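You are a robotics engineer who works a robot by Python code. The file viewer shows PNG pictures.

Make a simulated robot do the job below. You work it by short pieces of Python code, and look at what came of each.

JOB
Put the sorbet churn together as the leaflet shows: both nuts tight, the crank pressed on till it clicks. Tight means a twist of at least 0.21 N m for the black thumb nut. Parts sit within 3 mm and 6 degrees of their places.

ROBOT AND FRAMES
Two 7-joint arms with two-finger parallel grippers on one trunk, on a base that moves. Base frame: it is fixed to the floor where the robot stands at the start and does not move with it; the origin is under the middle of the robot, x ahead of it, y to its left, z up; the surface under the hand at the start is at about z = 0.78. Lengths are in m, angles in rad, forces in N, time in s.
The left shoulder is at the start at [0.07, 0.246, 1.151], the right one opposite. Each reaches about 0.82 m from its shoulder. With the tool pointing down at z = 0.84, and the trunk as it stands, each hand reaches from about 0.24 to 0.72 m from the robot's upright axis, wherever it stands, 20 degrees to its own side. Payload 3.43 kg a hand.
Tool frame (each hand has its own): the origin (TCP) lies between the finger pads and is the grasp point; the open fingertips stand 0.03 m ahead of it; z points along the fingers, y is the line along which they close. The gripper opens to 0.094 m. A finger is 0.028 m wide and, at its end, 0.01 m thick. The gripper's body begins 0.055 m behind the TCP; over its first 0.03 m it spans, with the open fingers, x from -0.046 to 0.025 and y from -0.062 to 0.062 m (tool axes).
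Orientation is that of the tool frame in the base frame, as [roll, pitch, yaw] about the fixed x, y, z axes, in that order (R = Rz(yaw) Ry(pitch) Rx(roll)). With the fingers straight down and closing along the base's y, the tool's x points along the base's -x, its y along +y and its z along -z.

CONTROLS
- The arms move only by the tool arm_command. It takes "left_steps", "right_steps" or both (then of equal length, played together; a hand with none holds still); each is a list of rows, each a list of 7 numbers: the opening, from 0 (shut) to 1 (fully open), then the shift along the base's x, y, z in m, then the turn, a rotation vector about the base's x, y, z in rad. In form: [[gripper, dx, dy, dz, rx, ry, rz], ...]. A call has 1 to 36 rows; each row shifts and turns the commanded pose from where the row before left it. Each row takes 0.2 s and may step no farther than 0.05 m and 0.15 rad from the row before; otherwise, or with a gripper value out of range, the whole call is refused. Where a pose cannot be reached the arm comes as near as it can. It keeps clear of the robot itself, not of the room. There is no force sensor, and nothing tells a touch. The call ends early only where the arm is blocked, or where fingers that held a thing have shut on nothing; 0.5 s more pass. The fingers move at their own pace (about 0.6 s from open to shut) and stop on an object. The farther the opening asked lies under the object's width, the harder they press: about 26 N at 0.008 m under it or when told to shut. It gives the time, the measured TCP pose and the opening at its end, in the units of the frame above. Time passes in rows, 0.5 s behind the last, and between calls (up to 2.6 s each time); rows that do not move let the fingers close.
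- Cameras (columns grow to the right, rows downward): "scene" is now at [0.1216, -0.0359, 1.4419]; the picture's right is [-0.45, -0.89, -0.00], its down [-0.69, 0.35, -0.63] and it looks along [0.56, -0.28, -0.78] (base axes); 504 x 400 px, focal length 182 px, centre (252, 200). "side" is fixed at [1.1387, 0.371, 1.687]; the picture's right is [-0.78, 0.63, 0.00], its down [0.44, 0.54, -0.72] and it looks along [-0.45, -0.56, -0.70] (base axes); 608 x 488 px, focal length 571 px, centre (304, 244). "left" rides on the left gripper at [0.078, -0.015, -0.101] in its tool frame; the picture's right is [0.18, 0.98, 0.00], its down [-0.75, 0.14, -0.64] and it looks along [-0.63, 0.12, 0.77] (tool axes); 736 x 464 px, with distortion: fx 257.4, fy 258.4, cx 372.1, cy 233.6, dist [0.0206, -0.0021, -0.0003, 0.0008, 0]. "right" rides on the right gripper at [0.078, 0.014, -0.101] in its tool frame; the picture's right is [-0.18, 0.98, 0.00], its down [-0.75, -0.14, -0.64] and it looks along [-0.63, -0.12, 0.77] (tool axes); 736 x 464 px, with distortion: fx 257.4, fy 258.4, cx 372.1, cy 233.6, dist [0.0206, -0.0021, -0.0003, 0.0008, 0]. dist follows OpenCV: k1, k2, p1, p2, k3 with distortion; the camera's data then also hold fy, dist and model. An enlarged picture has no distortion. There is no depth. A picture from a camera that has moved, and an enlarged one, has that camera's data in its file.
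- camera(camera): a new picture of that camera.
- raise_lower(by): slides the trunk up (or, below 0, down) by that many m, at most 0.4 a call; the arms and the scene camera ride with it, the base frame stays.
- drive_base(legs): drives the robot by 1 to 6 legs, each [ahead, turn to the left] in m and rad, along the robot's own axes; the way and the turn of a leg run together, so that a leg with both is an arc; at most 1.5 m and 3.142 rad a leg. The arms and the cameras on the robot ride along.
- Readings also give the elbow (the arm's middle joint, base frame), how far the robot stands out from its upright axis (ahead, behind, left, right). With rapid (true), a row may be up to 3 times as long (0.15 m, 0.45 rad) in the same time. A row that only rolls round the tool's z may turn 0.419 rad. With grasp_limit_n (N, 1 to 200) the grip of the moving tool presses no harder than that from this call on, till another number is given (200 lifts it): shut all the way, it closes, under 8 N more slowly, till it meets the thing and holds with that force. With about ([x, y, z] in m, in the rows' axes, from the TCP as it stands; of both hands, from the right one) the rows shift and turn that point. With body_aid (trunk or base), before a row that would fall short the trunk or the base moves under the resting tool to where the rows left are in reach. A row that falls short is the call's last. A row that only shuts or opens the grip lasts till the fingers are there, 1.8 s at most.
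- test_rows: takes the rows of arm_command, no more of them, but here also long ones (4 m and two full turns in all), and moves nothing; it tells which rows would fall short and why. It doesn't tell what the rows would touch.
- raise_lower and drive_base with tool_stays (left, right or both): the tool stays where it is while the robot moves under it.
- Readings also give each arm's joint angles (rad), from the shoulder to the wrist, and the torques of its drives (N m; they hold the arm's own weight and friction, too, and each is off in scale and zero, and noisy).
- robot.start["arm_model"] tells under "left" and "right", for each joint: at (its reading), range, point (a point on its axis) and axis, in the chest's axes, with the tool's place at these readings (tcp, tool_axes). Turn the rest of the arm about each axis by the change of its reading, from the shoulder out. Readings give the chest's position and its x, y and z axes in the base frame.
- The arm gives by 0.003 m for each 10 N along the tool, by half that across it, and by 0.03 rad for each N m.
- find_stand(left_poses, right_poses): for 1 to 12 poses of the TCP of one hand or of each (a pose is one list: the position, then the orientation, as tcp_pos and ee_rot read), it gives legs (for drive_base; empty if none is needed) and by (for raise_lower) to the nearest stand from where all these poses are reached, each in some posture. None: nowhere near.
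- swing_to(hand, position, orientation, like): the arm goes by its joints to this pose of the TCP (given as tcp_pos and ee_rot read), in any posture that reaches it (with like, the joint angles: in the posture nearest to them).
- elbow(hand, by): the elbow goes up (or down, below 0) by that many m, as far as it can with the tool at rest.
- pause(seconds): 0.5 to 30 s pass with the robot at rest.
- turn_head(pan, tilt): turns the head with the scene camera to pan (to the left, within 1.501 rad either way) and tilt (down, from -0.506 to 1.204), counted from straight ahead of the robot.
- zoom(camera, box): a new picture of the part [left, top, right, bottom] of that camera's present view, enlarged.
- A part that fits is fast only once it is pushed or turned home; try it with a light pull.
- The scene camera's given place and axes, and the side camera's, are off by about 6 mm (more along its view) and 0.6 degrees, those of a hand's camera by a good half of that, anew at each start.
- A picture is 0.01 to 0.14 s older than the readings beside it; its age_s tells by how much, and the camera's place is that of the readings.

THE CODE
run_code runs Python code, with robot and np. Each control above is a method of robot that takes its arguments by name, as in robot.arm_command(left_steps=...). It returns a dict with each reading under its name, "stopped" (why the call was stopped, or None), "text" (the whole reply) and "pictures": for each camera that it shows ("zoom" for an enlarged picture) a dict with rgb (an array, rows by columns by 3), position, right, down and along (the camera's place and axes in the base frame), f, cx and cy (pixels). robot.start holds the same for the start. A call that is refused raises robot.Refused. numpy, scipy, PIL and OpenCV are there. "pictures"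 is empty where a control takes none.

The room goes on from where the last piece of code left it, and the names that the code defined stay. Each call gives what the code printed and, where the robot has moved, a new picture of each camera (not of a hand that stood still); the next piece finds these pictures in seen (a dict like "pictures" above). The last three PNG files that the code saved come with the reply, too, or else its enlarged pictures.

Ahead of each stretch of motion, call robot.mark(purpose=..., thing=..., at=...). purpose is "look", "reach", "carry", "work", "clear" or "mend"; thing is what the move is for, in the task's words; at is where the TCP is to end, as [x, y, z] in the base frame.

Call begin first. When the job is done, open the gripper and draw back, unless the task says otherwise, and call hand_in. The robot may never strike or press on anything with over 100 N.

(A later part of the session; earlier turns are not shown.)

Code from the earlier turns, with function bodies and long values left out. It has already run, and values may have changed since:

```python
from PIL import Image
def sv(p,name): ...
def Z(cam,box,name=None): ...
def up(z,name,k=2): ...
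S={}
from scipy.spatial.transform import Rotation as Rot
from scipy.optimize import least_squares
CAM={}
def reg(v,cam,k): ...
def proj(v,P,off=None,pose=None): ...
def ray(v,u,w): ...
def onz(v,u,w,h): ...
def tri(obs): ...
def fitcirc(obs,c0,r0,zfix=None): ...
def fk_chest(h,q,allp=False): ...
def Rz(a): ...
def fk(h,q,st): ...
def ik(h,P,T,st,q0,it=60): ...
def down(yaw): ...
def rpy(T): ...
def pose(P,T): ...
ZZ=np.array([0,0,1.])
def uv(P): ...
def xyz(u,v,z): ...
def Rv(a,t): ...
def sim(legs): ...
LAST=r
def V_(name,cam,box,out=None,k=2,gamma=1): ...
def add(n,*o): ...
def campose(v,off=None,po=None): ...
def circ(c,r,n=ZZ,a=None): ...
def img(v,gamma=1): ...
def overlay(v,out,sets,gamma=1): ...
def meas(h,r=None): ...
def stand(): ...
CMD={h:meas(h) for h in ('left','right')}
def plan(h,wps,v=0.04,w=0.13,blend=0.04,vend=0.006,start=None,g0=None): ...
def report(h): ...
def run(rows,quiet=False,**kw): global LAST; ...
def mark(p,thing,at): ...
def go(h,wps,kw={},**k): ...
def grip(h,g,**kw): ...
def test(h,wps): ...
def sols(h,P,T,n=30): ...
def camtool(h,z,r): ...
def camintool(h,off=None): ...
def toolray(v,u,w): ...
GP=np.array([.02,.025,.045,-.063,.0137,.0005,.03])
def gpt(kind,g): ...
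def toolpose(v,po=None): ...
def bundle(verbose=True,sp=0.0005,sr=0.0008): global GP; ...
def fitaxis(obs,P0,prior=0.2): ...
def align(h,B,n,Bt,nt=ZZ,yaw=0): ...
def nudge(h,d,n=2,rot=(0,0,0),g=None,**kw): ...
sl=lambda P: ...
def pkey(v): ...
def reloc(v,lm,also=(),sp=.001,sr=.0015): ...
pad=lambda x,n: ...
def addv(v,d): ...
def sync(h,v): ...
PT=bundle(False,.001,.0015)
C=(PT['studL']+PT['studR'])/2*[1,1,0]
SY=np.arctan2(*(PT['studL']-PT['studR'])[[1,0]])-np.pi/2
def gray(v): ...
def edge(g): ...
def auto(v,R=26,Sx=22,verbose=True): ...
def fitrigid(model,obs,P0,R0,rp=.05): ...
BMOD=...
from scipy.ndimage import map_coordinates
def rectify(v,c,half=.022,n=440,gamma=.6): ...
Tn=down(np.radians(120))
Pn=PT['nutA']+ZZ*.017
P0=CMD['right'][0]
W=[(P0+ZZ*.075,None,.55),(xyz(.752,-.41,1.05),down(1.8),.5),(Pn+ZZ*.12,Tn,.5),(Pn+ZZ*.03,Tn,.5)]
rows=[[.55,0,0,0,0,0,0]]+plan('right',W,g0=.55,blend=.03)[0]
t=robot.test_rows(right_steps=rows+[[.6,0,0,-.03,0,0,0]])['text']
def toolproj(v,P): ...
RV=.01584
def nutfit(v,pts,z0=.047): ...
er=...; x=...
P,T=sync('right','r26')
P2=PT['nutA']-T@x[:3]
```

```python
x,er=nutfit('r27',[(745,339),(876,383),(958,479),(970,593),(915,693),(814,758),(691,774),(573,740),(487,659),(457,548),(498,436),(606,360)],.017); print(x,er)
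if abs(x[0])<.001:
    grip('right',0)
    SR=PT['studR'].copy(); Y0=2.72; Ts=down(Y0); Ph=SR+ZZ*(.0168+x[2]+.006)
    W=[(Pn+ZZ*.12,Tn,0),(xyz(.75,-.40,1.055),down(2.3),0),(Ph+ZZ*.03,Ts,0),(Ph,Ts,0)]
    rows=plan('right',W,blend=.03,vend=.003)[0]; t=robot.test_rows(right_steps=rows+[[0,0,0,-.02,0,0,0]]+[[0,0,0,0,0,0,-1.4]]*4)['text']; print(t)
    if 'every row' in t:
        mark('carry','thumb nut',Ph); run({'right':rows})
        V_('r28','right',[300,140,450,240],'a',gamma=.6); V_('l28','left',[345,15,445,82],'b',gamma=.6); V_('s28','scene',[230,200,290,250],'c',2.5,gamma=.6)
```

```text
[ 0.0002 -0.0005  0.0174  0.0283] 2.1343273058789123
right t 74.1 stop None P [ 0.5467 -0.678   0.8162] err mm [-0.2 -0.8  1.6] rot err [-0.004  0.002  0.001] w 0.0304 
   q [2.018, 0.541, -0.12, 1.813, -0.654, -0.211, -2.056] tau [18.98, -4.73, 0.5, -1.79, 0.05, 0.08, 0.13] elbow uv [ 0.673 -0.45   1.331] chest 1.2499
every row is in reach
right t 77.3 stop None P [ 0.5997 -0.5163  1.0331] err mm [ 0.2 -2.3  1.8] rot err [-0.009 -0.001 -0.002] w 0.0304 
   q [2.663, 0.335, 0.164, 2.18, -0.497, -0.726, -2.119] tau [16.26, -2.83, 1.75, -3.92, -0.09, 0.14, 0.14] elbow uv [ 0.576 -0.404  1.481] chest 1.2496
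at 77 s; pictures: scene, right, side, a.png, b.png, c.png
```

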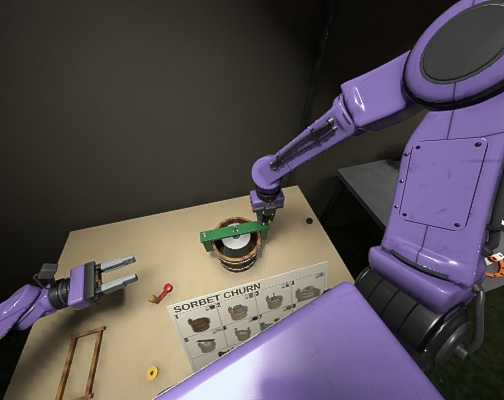

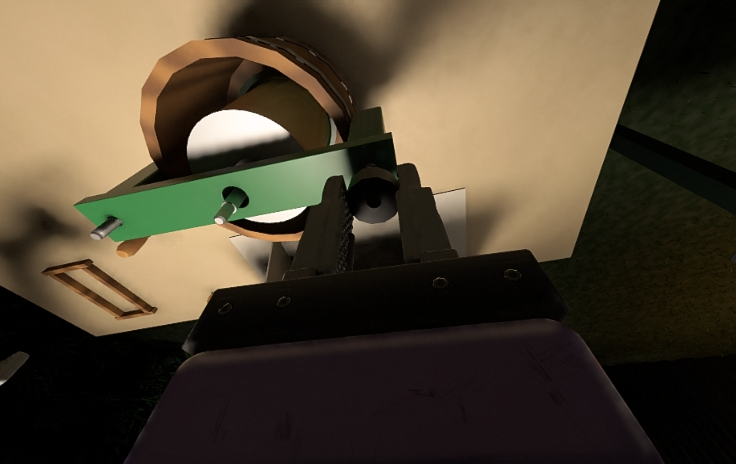

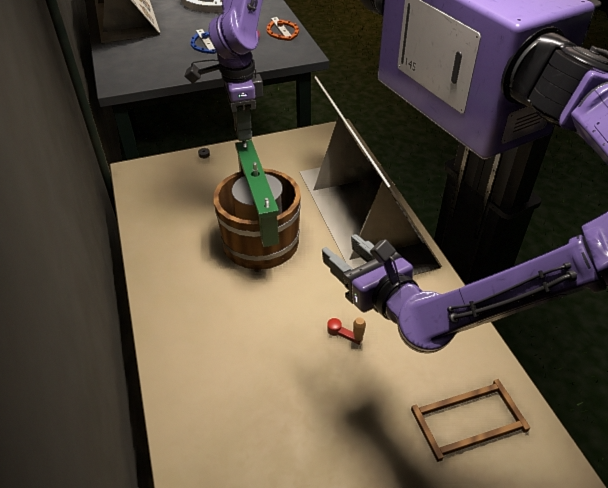

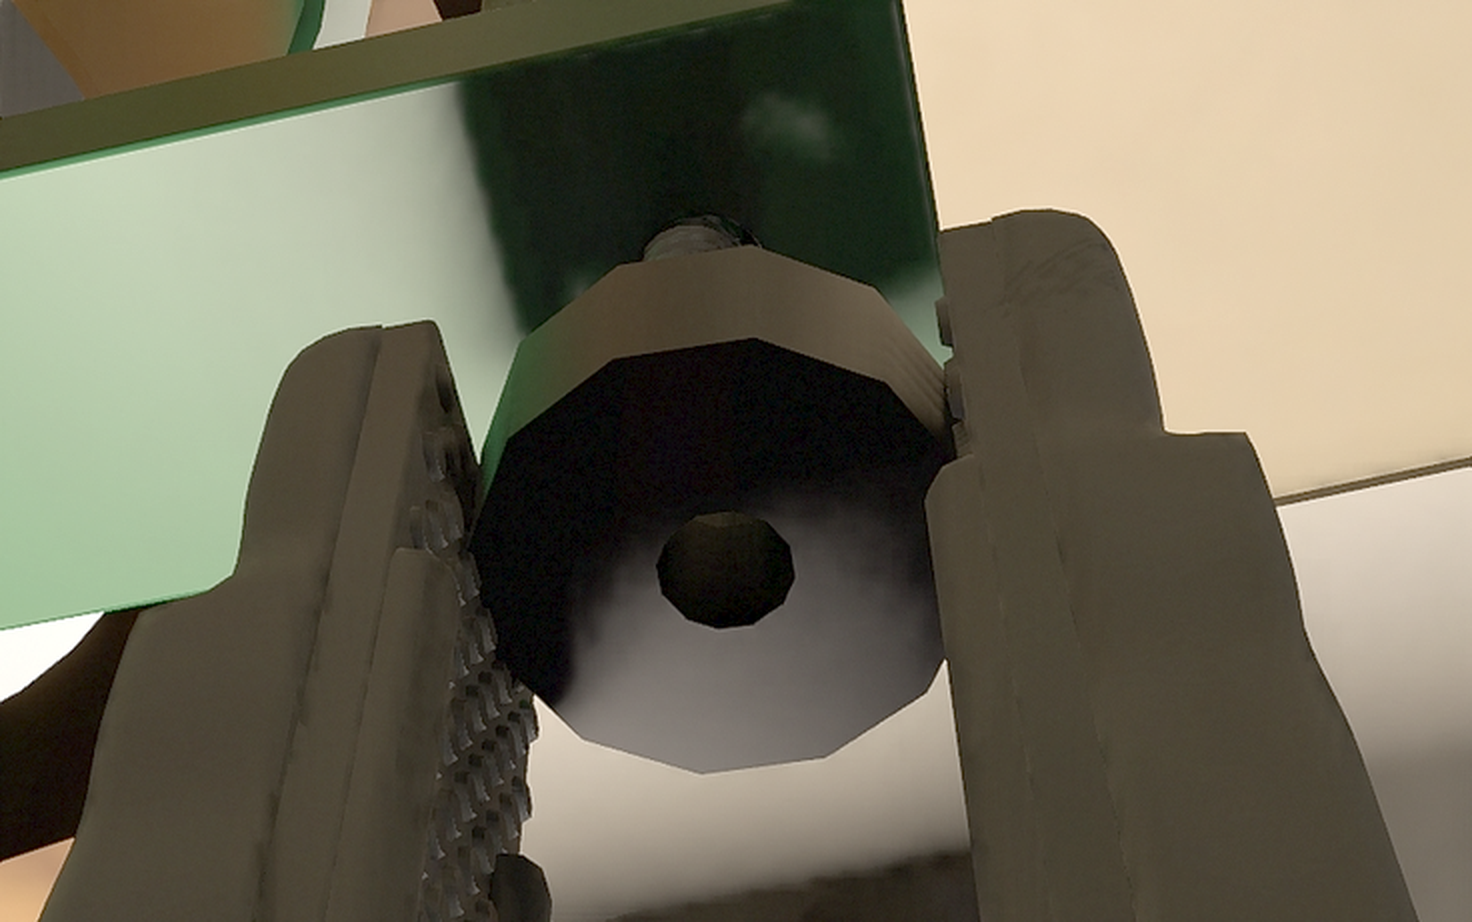

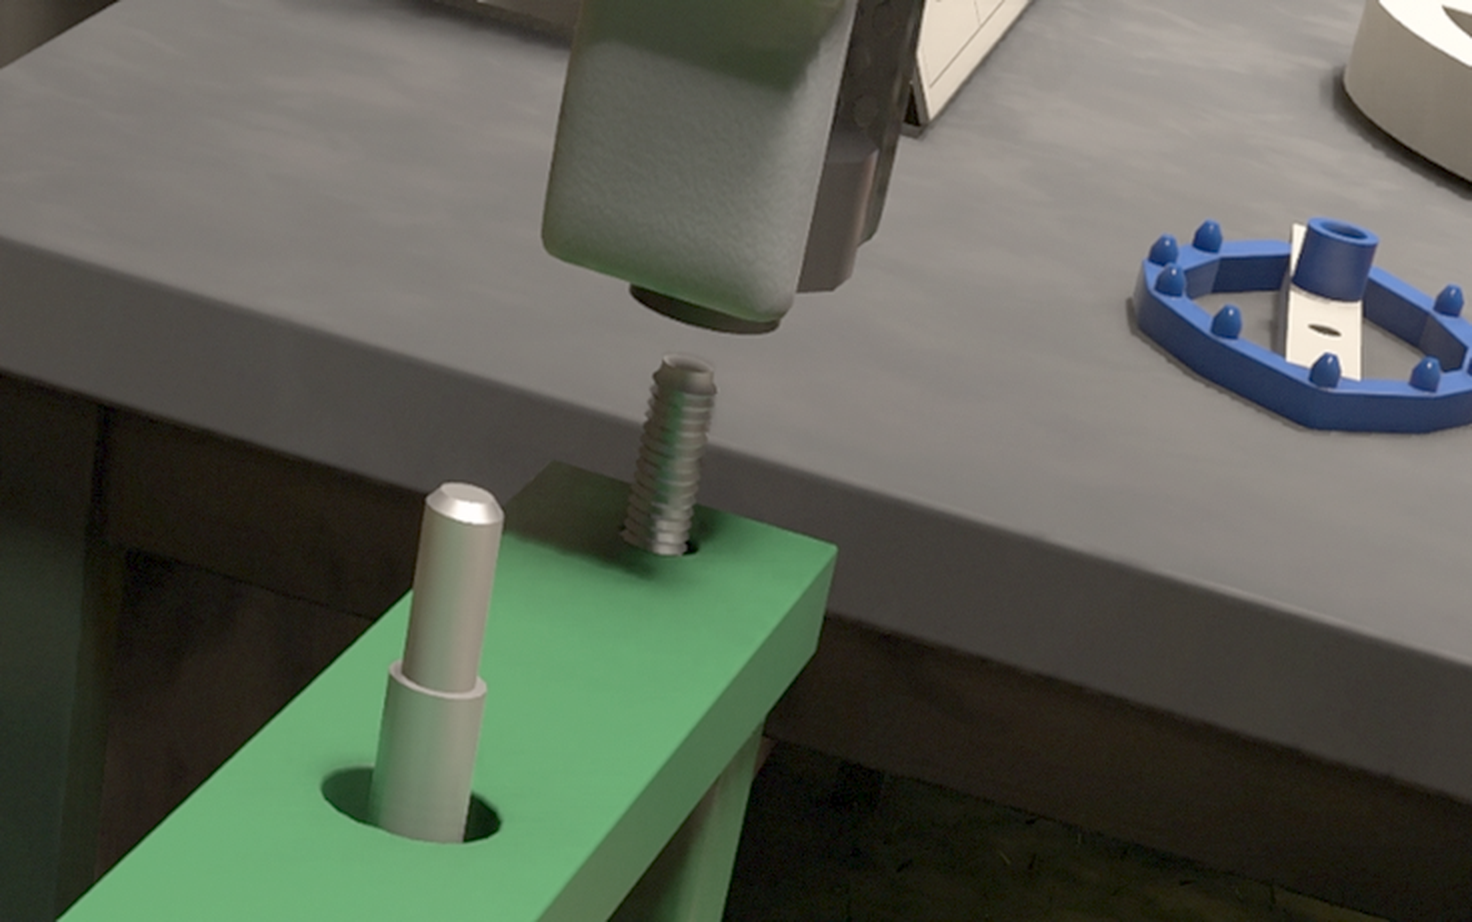

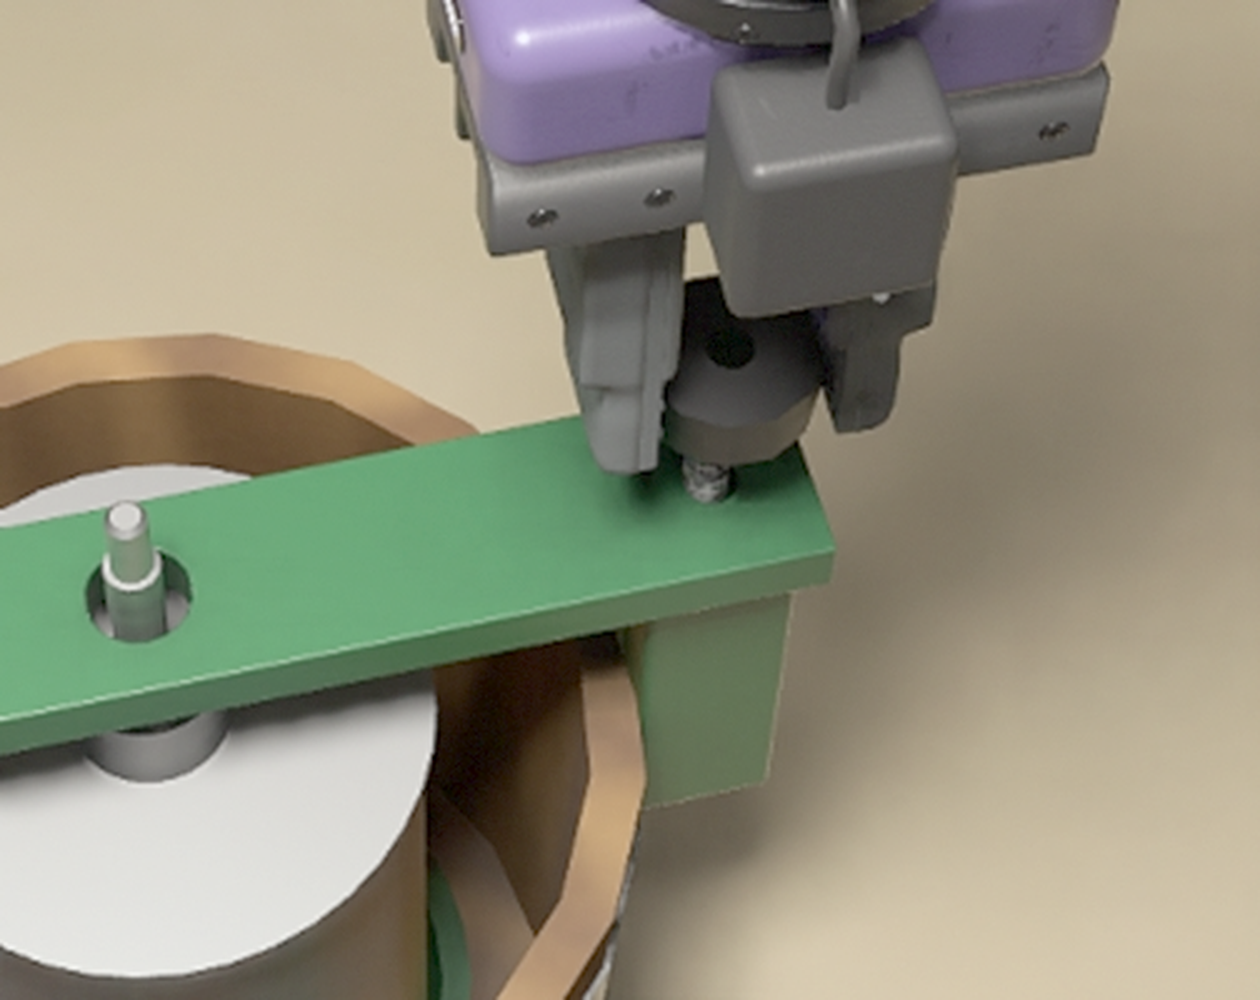

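```python
reloc('s26',{'studL':(192.5,446),'studR':(991,283.5)},sr=.0005)
reloc('l28',{'studR':(688,361)},sr=.0008)
auto('l24')
o=[('c1','s26',1034,252),('c2','s26',135,430),('c3','s26',144,557),('c4','s26',1074,368),('M','s26',609,398),('c1','d26',666,459),('c4','d26',873,425),('M','d26',915,840),('c2','l24',309,665),('c3','l24',549,742),('c1','l28',555,460),('c4','l28',837,547)]
Bp,Br,er=fitrigid(BMOD,o,C+ZZ*.97,Rz(SY),.005); print(Bp,Br,er)
Rb=Rot.from_rotvec(Br).as_matrix()@Rz(SY)
for n in BMOD: PT['B'+n]=Bp+Rb@np.array(BMOD[n])
t=tri([('s26',600.5,345),('d26',909,706),('l28',466,492.5)]); print('shaft',t); PT['sh']=t[0]
reloc('s28',{'sh':(125.5,517),'Bc4':(834,547)},sr=.0005)
x,er=nutfit('r28',[(755,338),(886,381),(926,693),(825,758),(702,774),(583,739),(508,438),(614,359)],.017); print(x,er); NX=x
V_('r28b','right',[60,100,420,290],'a',gamma=.6); V_('d28','side',[200,85,290,160],'b',gamma=.6)
```

```text
reloc s26 [-0.0002  0.0002  0.0001 -0.     -0.      0.0001] [ 0.  -0.3 -0.1  0.4]
reloc l28 [ 0.0012  0.0005  0.0003 -0.0002  0.0003  0.0003] [0.2 0.1]
auto l24 4 [-0.0005  0.0002 -0.0003 -0.0001 -0.001   0.0012] rms 0.37
[ 0.6392 -0.4191  0.9728] [-0.     -0.0005 -0.0043] [-0.1  0.4  2.  -0.8  0.9  1.3 -0.6 -0.1  1.   0.3  2.8  1.   0.3  1.1  0.8  0.9  1.1 -0.5 -1.4 -0.5 -2.4 -1.   0.5 -0.9]
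shaft (array([ 0.6388, -0.4182,  1.0009]), [np.float64(0.11), np.float64(0.08), np.float64(0.16)])
reloc s28 [ 0.      0.0003 -0.0002 -0.0001  0.      0.0002] [-0.1 -1.5  0.1  1.7]
[0.0003 0.0002 0.0172 0.0235] 1.7144270024029993
at 77 s; pictures: a.png, b.png
```

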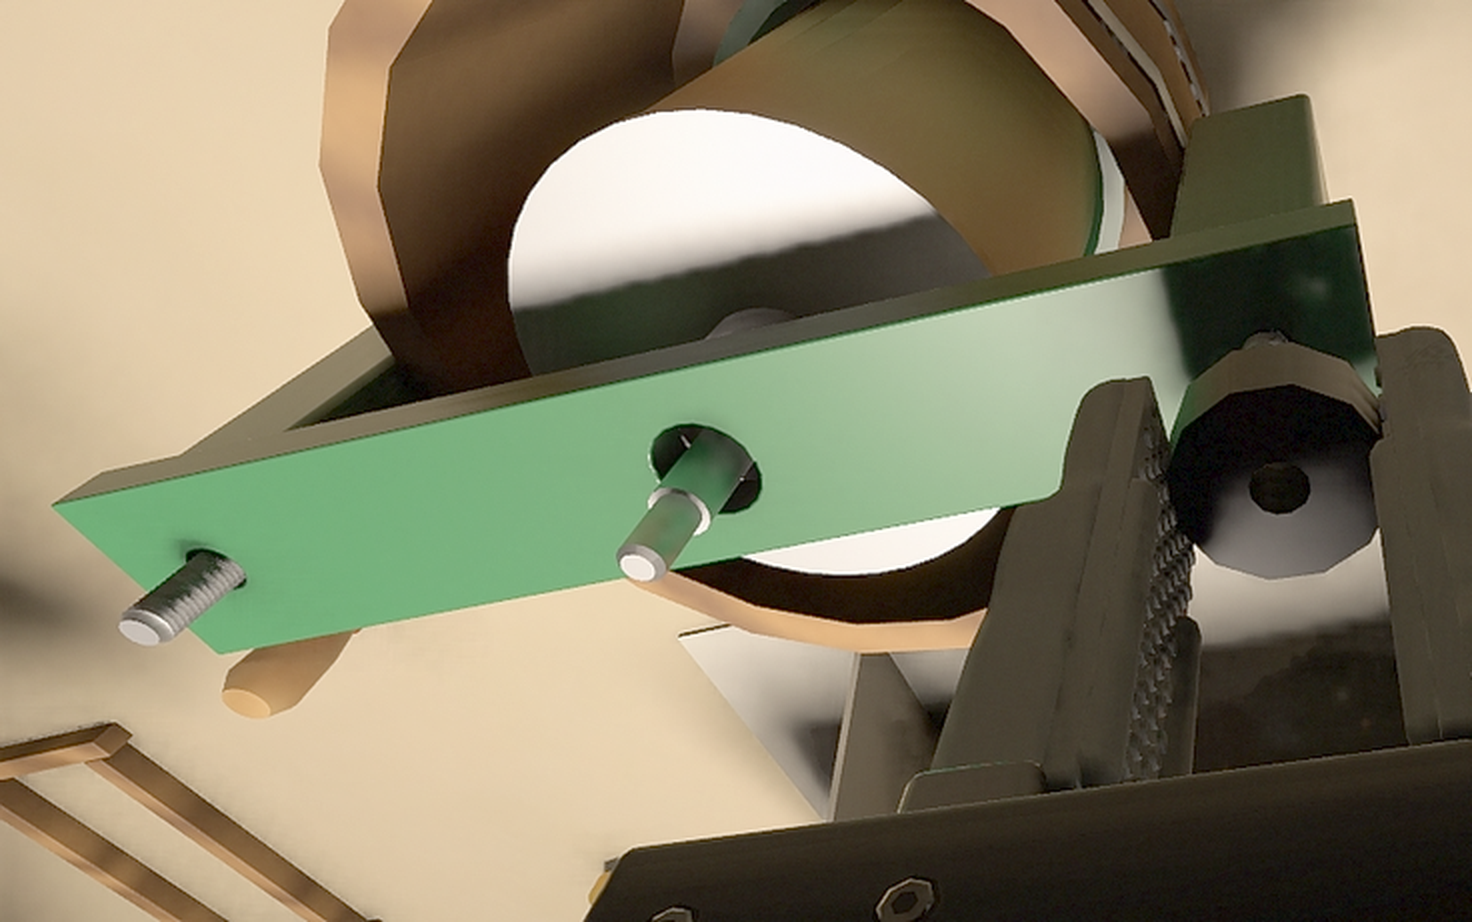

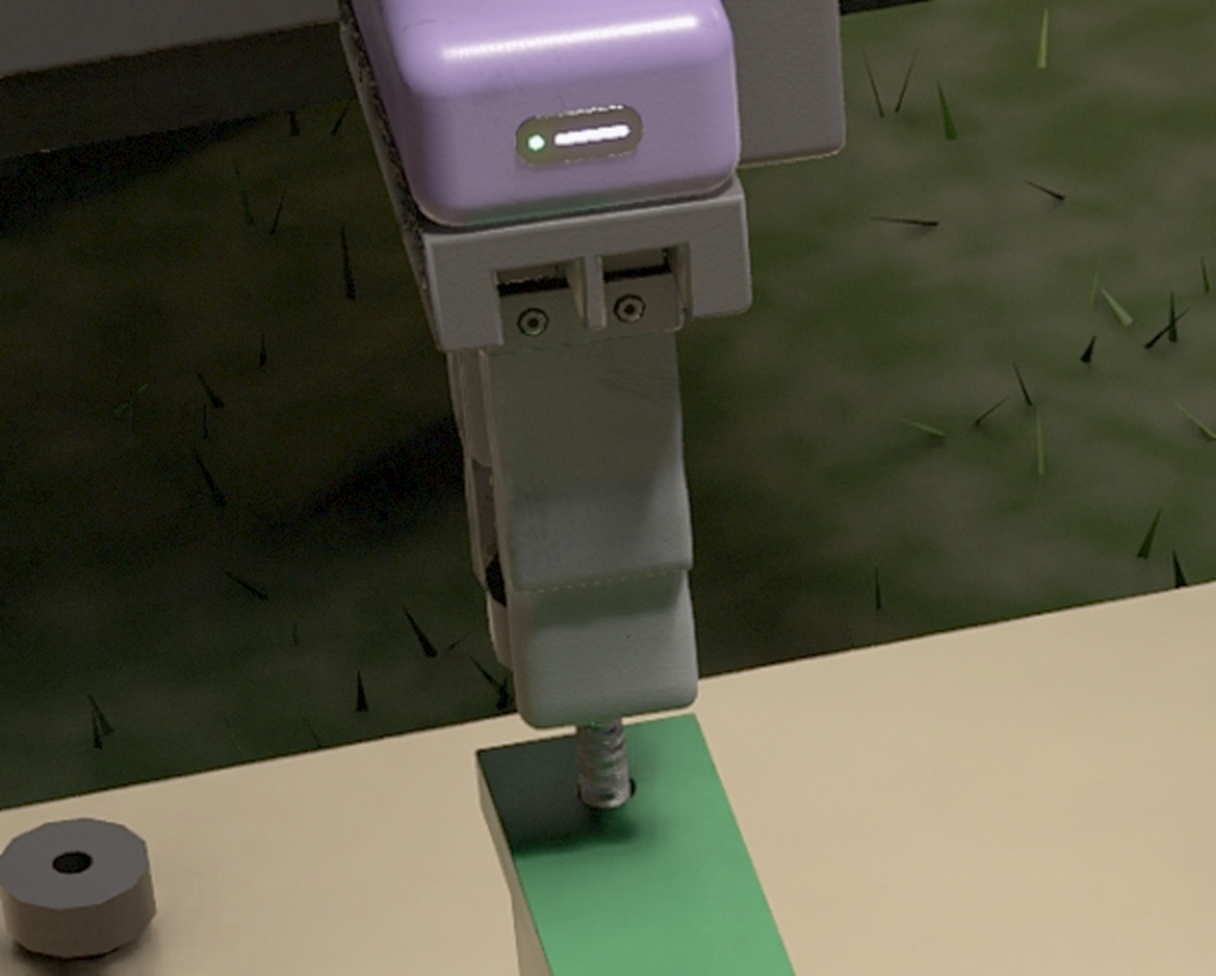

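```python
reloc('r28b',{'studL':(139,633),'sh':(638,568),'Bc2':(51,505),'Bc3':(220,654),'Bc1':(1358,224),'knob':(246,703)},also=('r28',))
P,T=sync('right','r28b'); top=P+T@NX[:3]; bot=P+T@(NX[:3]+[0,0,.0168]); print('nut top',top,'bot',bot,'off',(bot-SR)*1000)
print('scene',onz('s28',731,348,top[2]),[proj('s28',P+T@gpt(('s',-1,k),GP)) for k in(-2,-1,2)])
overlay('l28','a',[circ(bot,.010)[::3],circ(SR,.003)[::10]],.6)
```

```text
reloc r28b [-0.0002  0.0002  0.0012 -0.0007 -0.0004  0.0006] [-0.5 -0.6 -0.2 -0.3  0.8  0.3  0.1  0.   0.1  0.4 -0.4  0.3]
sync right [-0.4 -1.5  1. ] [-0.0059  0.0006 -0.0033]
nut top [ 0.5993 -0.5159  1.0151] bot [ 0.5993 -0.516   0.9983] off [-0.2974 -1.9766  7.2571]
scene [ 0.5981 -0.5156  1.0151] [array([539.6471, 219.6916]), array([656.1402, 199.7077]), array([1049.3466,  132.2549])]
at 77 s; pictures: a.png
```

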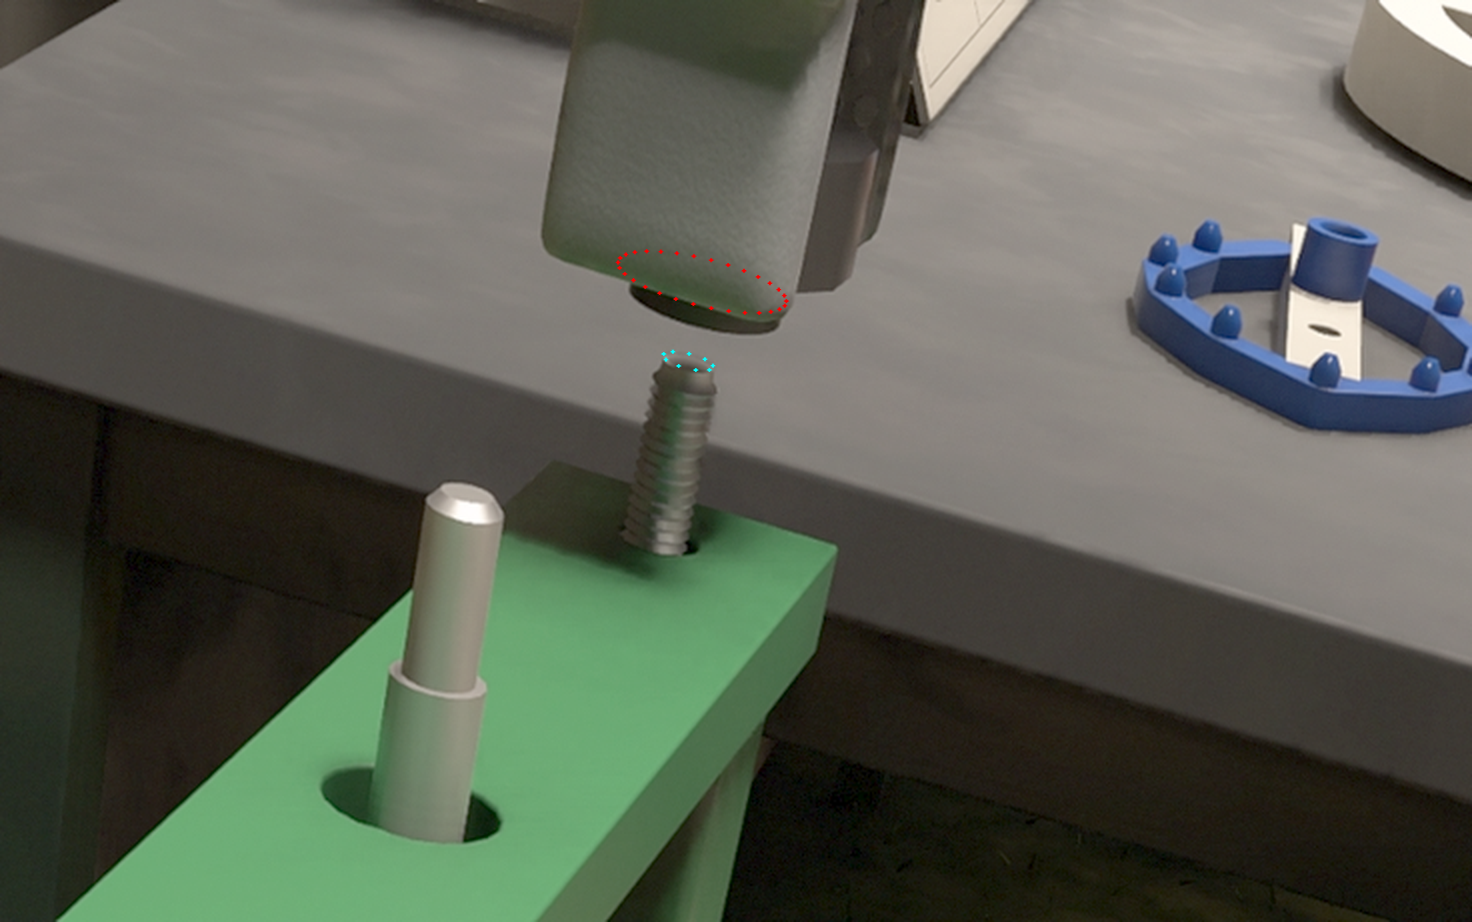

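```python
t=tri([('r28',726,570),('s28',731,348)]); print(t,T.T@(t[0]-P))
o=[('l28',u,w,-.018,.0092) for u,w in [(629,289),(780,322),(690,324),(745,334),(655,310)]]
def res(x):
    r=list(proj('r28',x[:3])-[726,570])+list(proj('s28',x[:3])-[731,348])
    Q=proj('l28',circ(x[:3]-ZZ*x[3],x[4],a=np.linspace(0,2*np.pi,2000)))
    r+=[np.linalg.norm(Q-[u,w],axis=1).min() for _,u,w,_,_ in o]
    return np.r_[r,(x[3]-.018)/.0003]
s=least_squares(res,np.r_[t[0],.018,.009],x_scale=.001,diff_step=1e-4); print(s.x,s.fun.round(1),T.T@(s.x[:3]-P),(s.x[:3]-SR)*1000)
print(tri([('r26',708.5,488),('d25',895,635)]),tri([('r27',715.5,570.5),('d25',895,635)]),PT['nutA'])
print([np.linalg.norm(onz('d25',*a,.7976)-onz('d25',*b,.7976)) for a,b in [((763,629),(1026,641)),((923,555),(867,717)),((172,300),(429,297))]])
```

```text
(array([ 0.5987, -0.5158,  1.0142]), [np.float64(0.27), np.float64(0.27)]) [-0.0003  0.0004  0.0181]
[ 0.5987 -0.5156  1.0141  0.0178  0.009 ] [ 1.4  0.6 -2.6  1.2  0.8  0.7  0.2  0.9  0.9 -0.6] [-0.0004  0.0002  0.0183] [-0.8971 -1.5652 23.0078]
(array([ 0.5469, -0.6779,  0.7971]), [np.float64(0.26), np.float64(0.26)]) (array([ 0.547 , -0.6777,  0.7972]), [np.float64(0.31), np.float64(0.31)]) [ 0.5469 -0.6772  0.7976]
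[np.float64(0.031609401412721), np.float64(0.03194746617043191), np.float64(0.031543499261254264)]
at 77 s; pictures: none, as the robot has not moved
```

```python
RV=.01597; NX=np.array([-.0003,.0002,.0182]); NH=.018
top=s.x[:3]; CMD['right']=(top-T@NX,T)
Y0=3.40; Ts=down(Y0); P1=SR+ZZ*(NH+.0005)-Ts@NX
go('right',[(P1,Ts,0)],v=.003,w=.145,vend=.0015)
def look(i,hand=True):
    V_(f'l{i}','left',[345,20,445,87],'b',gamma=.6); V_(f's{i}','scene',[230,200,290,250],'c',2.5,gamma=.6)
    V_(f'r{i}','right',[300,140,450,240],'a',gamma=.6)
look(29)
```

```text
right t 79.1 stop None P [ 0.6018 -0.5133  1.0293] err mm [2.  0.5 1.6] rot err [0.002 0.003 0.001] w 0.0304 
   q [2.601, 0.513, 0.26, 2.169, -0.707, -0.855, -2.588] tau [16.59, -2.76, 3.16, -3.85, -0.02, 0.0, 0.08] elbow uv [ 0.588 -0.446  1.456] chest 1.2496
at 79 s; pictures: scene, right, side, b.png, c.png, a.png
```

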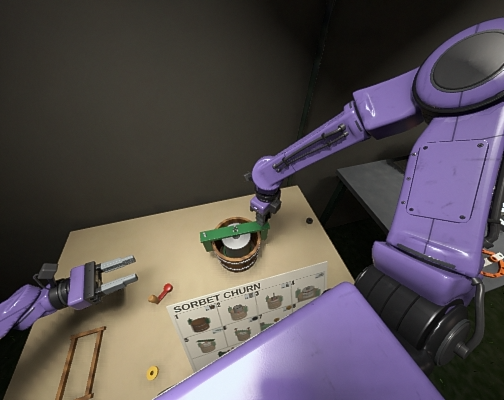

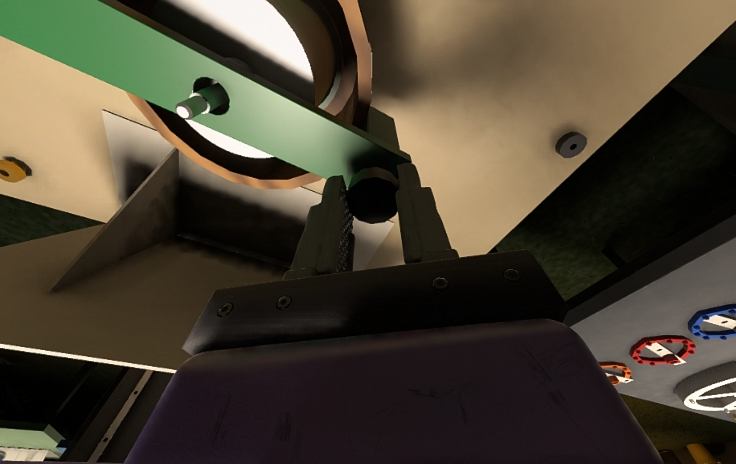

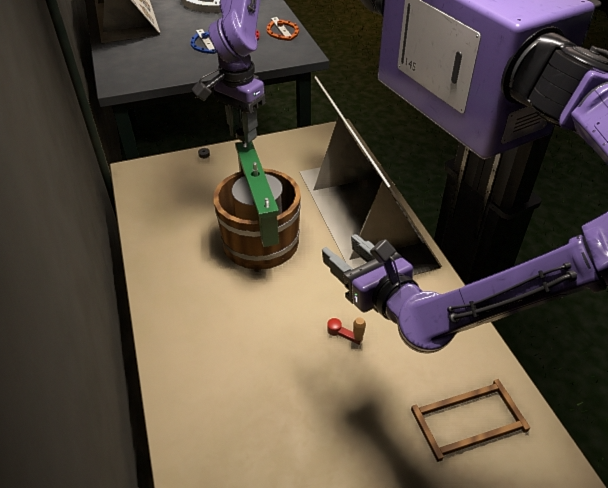

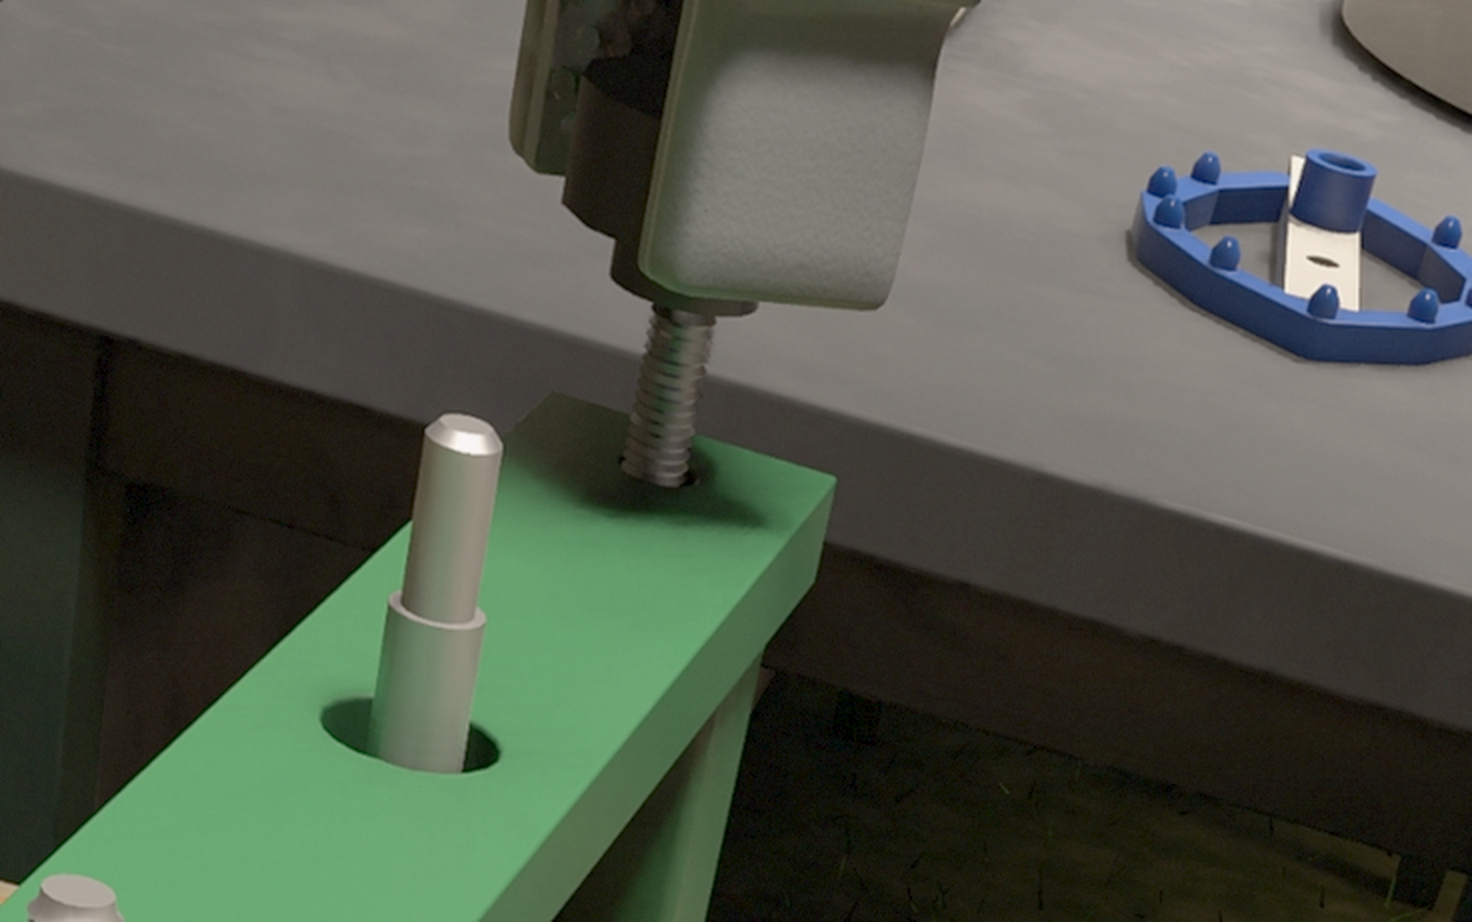

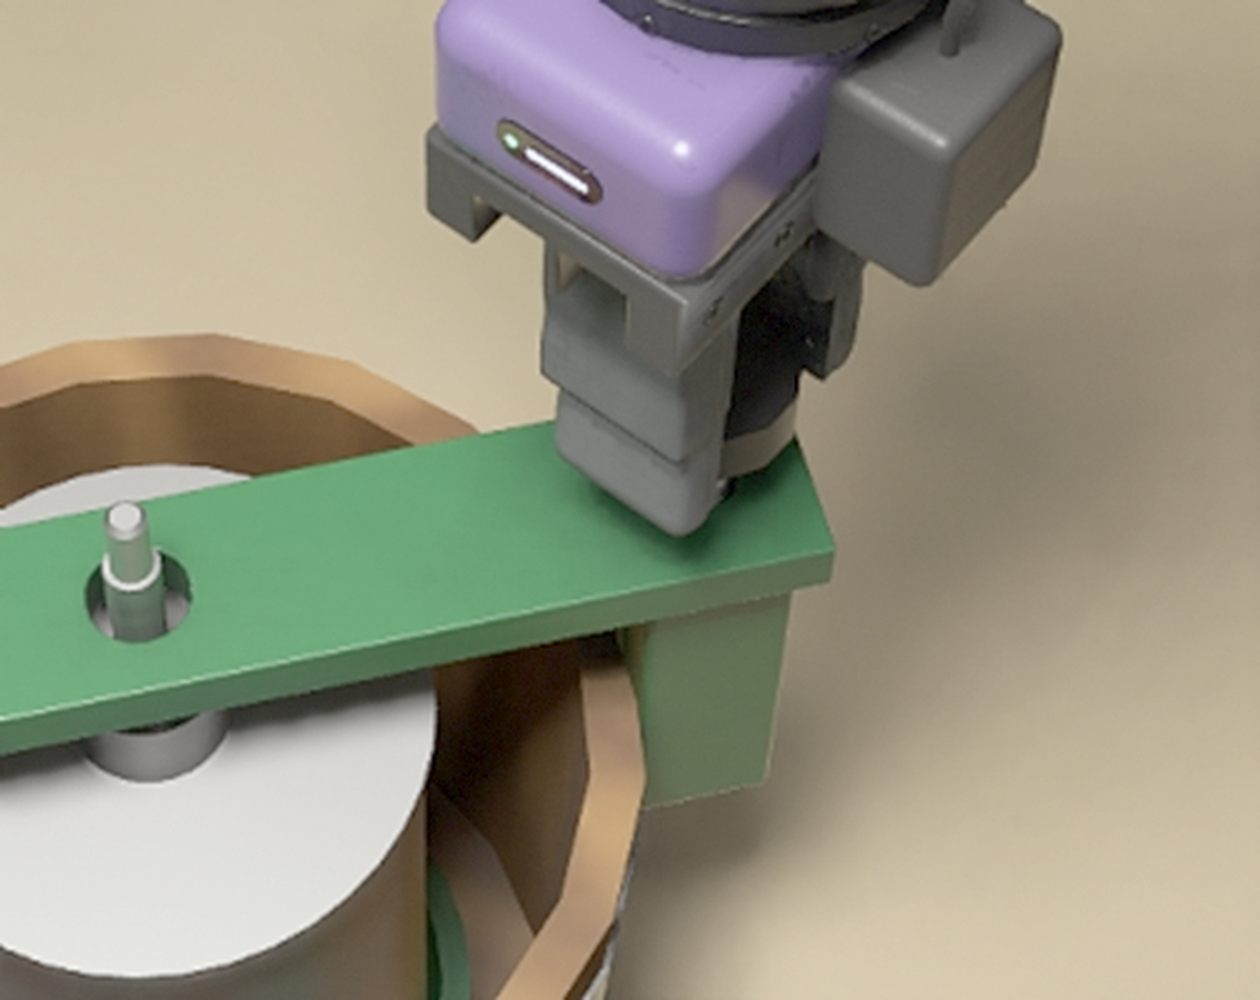

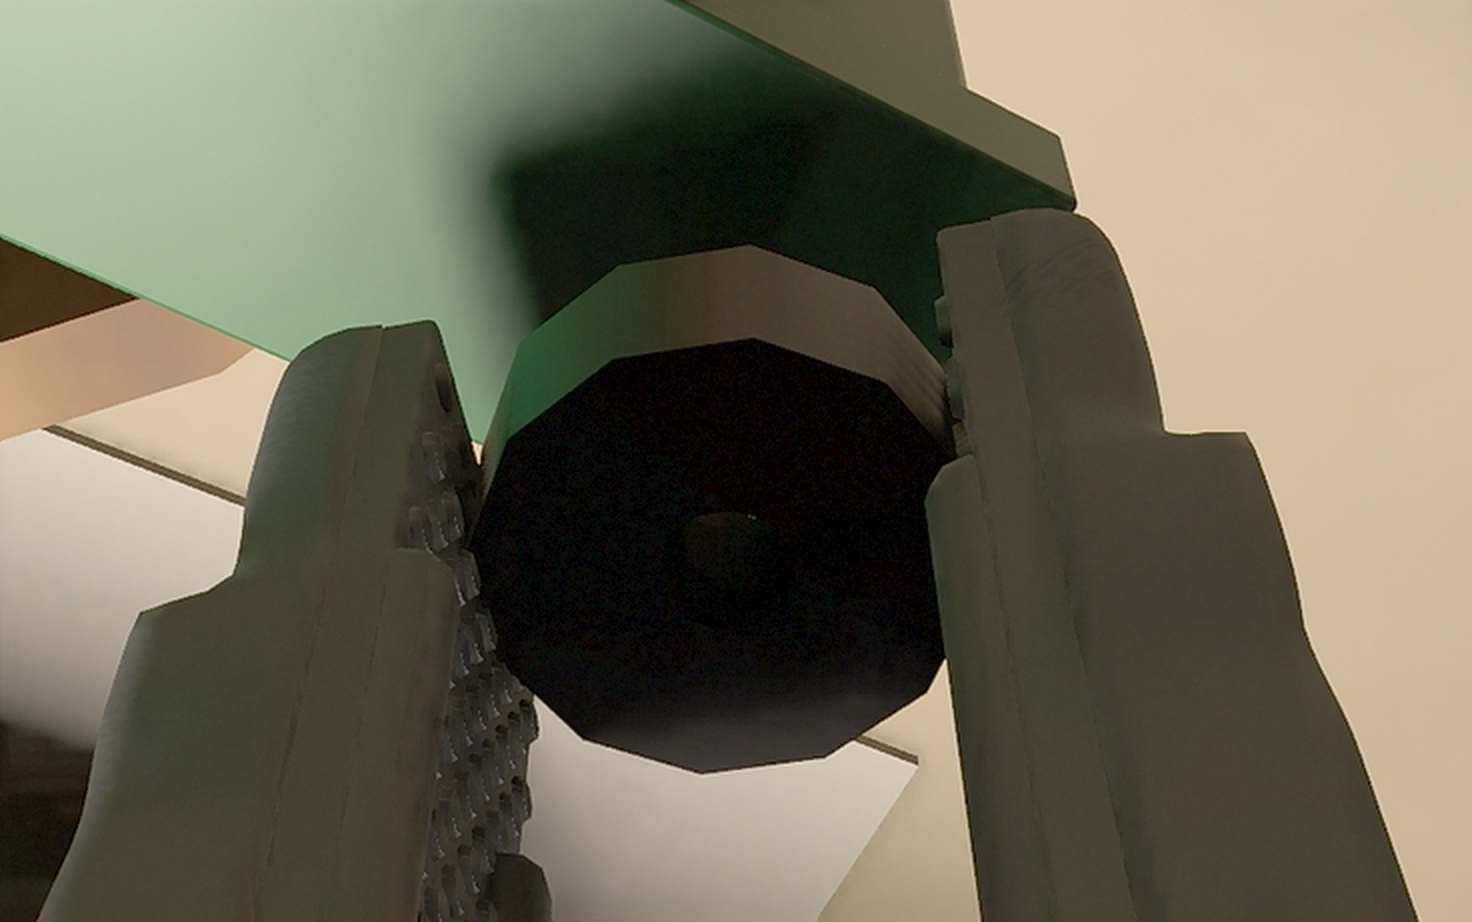

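```python
V_('r29b','right',[150,40,610,300],'a',gamma=.6)
print(proj('r29b',PT['sh']),proj('r29b',PT['nutB']),proj('r29b',PT['Bc1']),proj('r29b',PT['BM']))
```

```text
[ 95.0805 278.145 ] [1355.7878  387.7873] [837.4411 435.8336] [189.9761 228.4425]
at 79 s; pictures: a.png
```

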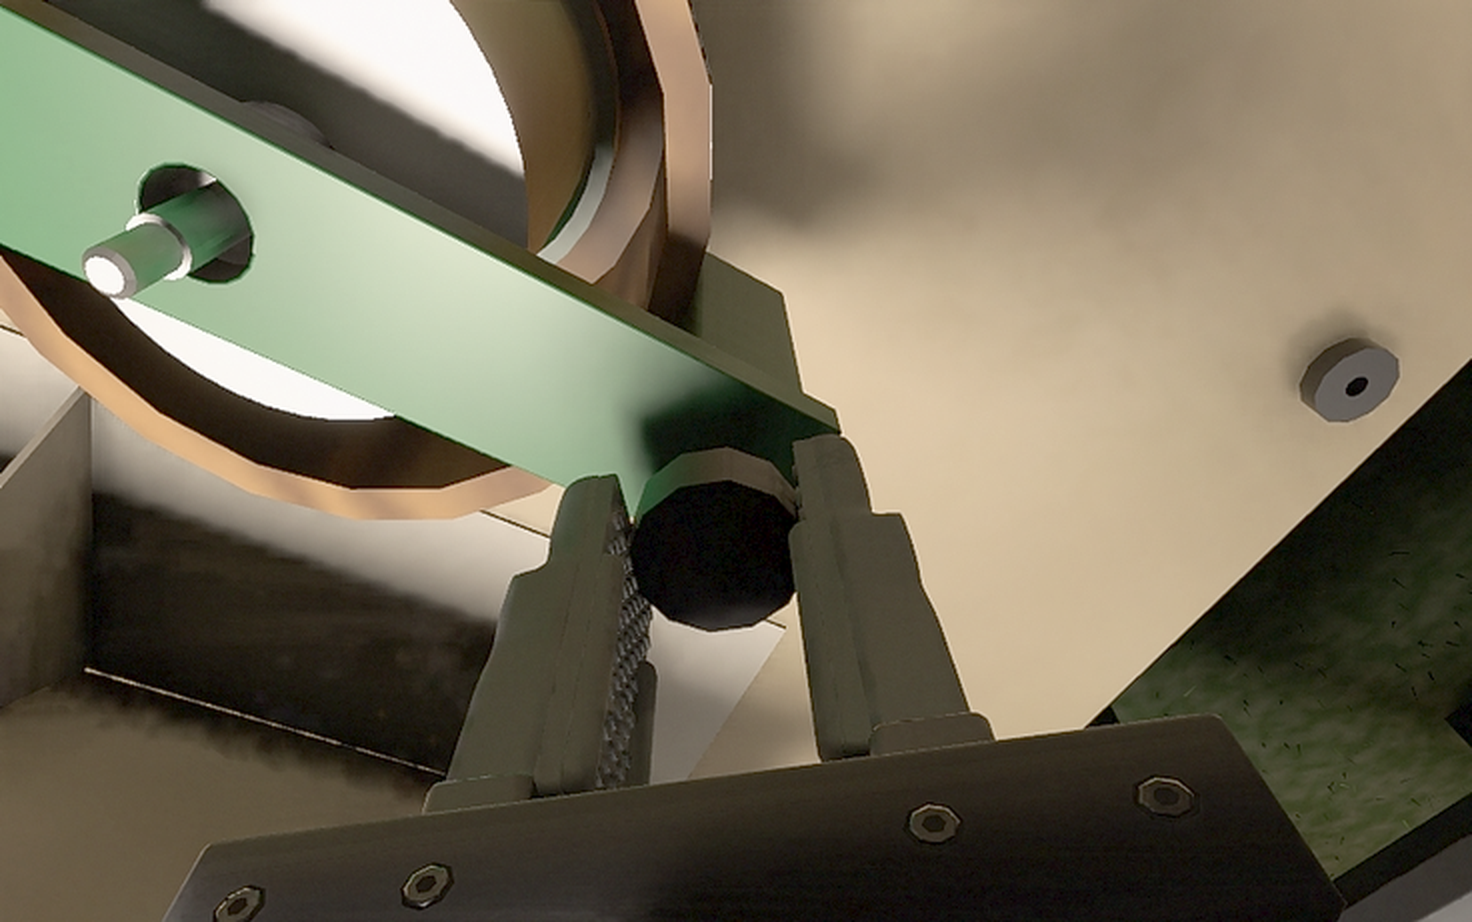

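```python
reloc('r29b',{'sh':(104,275),'nutB':(1356.5,386),'Bc1':(840.5,431),'BM':(196,224)})
P,T=sync('right','r29b'); off=P+T@(NX+[0,0,NH])-SR; print('off',off*1000)
def force(h,r=None):
    r=r or LAST; q=np.array(r[h+'_joint angles']); p,R,pts,ax=fk(h,q,stand()); J=np.cross(ax,p-pts)[:4]
    return np.linalg.lstsq(J,np.array(r[h+'_joint torques'])[:4],rcond=None)[0].round(1)
print(force('right'))
if np.linalg.norm(off[:2])<.0012:
    mark('work','thumb nut',SR+ZZ*.018)
    run({'right':[[0,float(-off[0]*.7),float(-off[1]*.7),-.001,0,0,0],[0,0,0,-.0015,0,0,0],[0,0,0,-.0015,0,0,0],[0,0,0,-.001,0,0,0]]})
    print(force('right')); look(30)
```

```text
reloc r29b [-0.0007  0.0009 -0.0007 -0.0004 -0.0002  0.0001] [-0.6 -0.9  0.  -0.3  0.   0.7  0.5  0.8]
sync right [0.9 0.5 0.4] [ 0.0007  0.0048 -0.0003]
off [0.7582 0.4841 0.865 ]
[-18.1 -12.5  58.2]
right t 80.3 stop None P [ 0.601  -0.514   1.0219] err mm [ 1.7  0.1 -0.8] rot err [ 0.002  0.002 -0.002] w 0.0304 
   q [2.585, 0.508, 0.257, 2.169, -0.724, -0.834, -2.585] tau [16.51, -3.81, 3.15, -3.8, -0.01, 0.16, 0.1] elbow uv [ 0.593 -0.444  1.455] chest 1.2496
[-17.3 -12.3  57.8]
at 80 s; pictures: scene, right, side, b.png, c.png, a.png
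```

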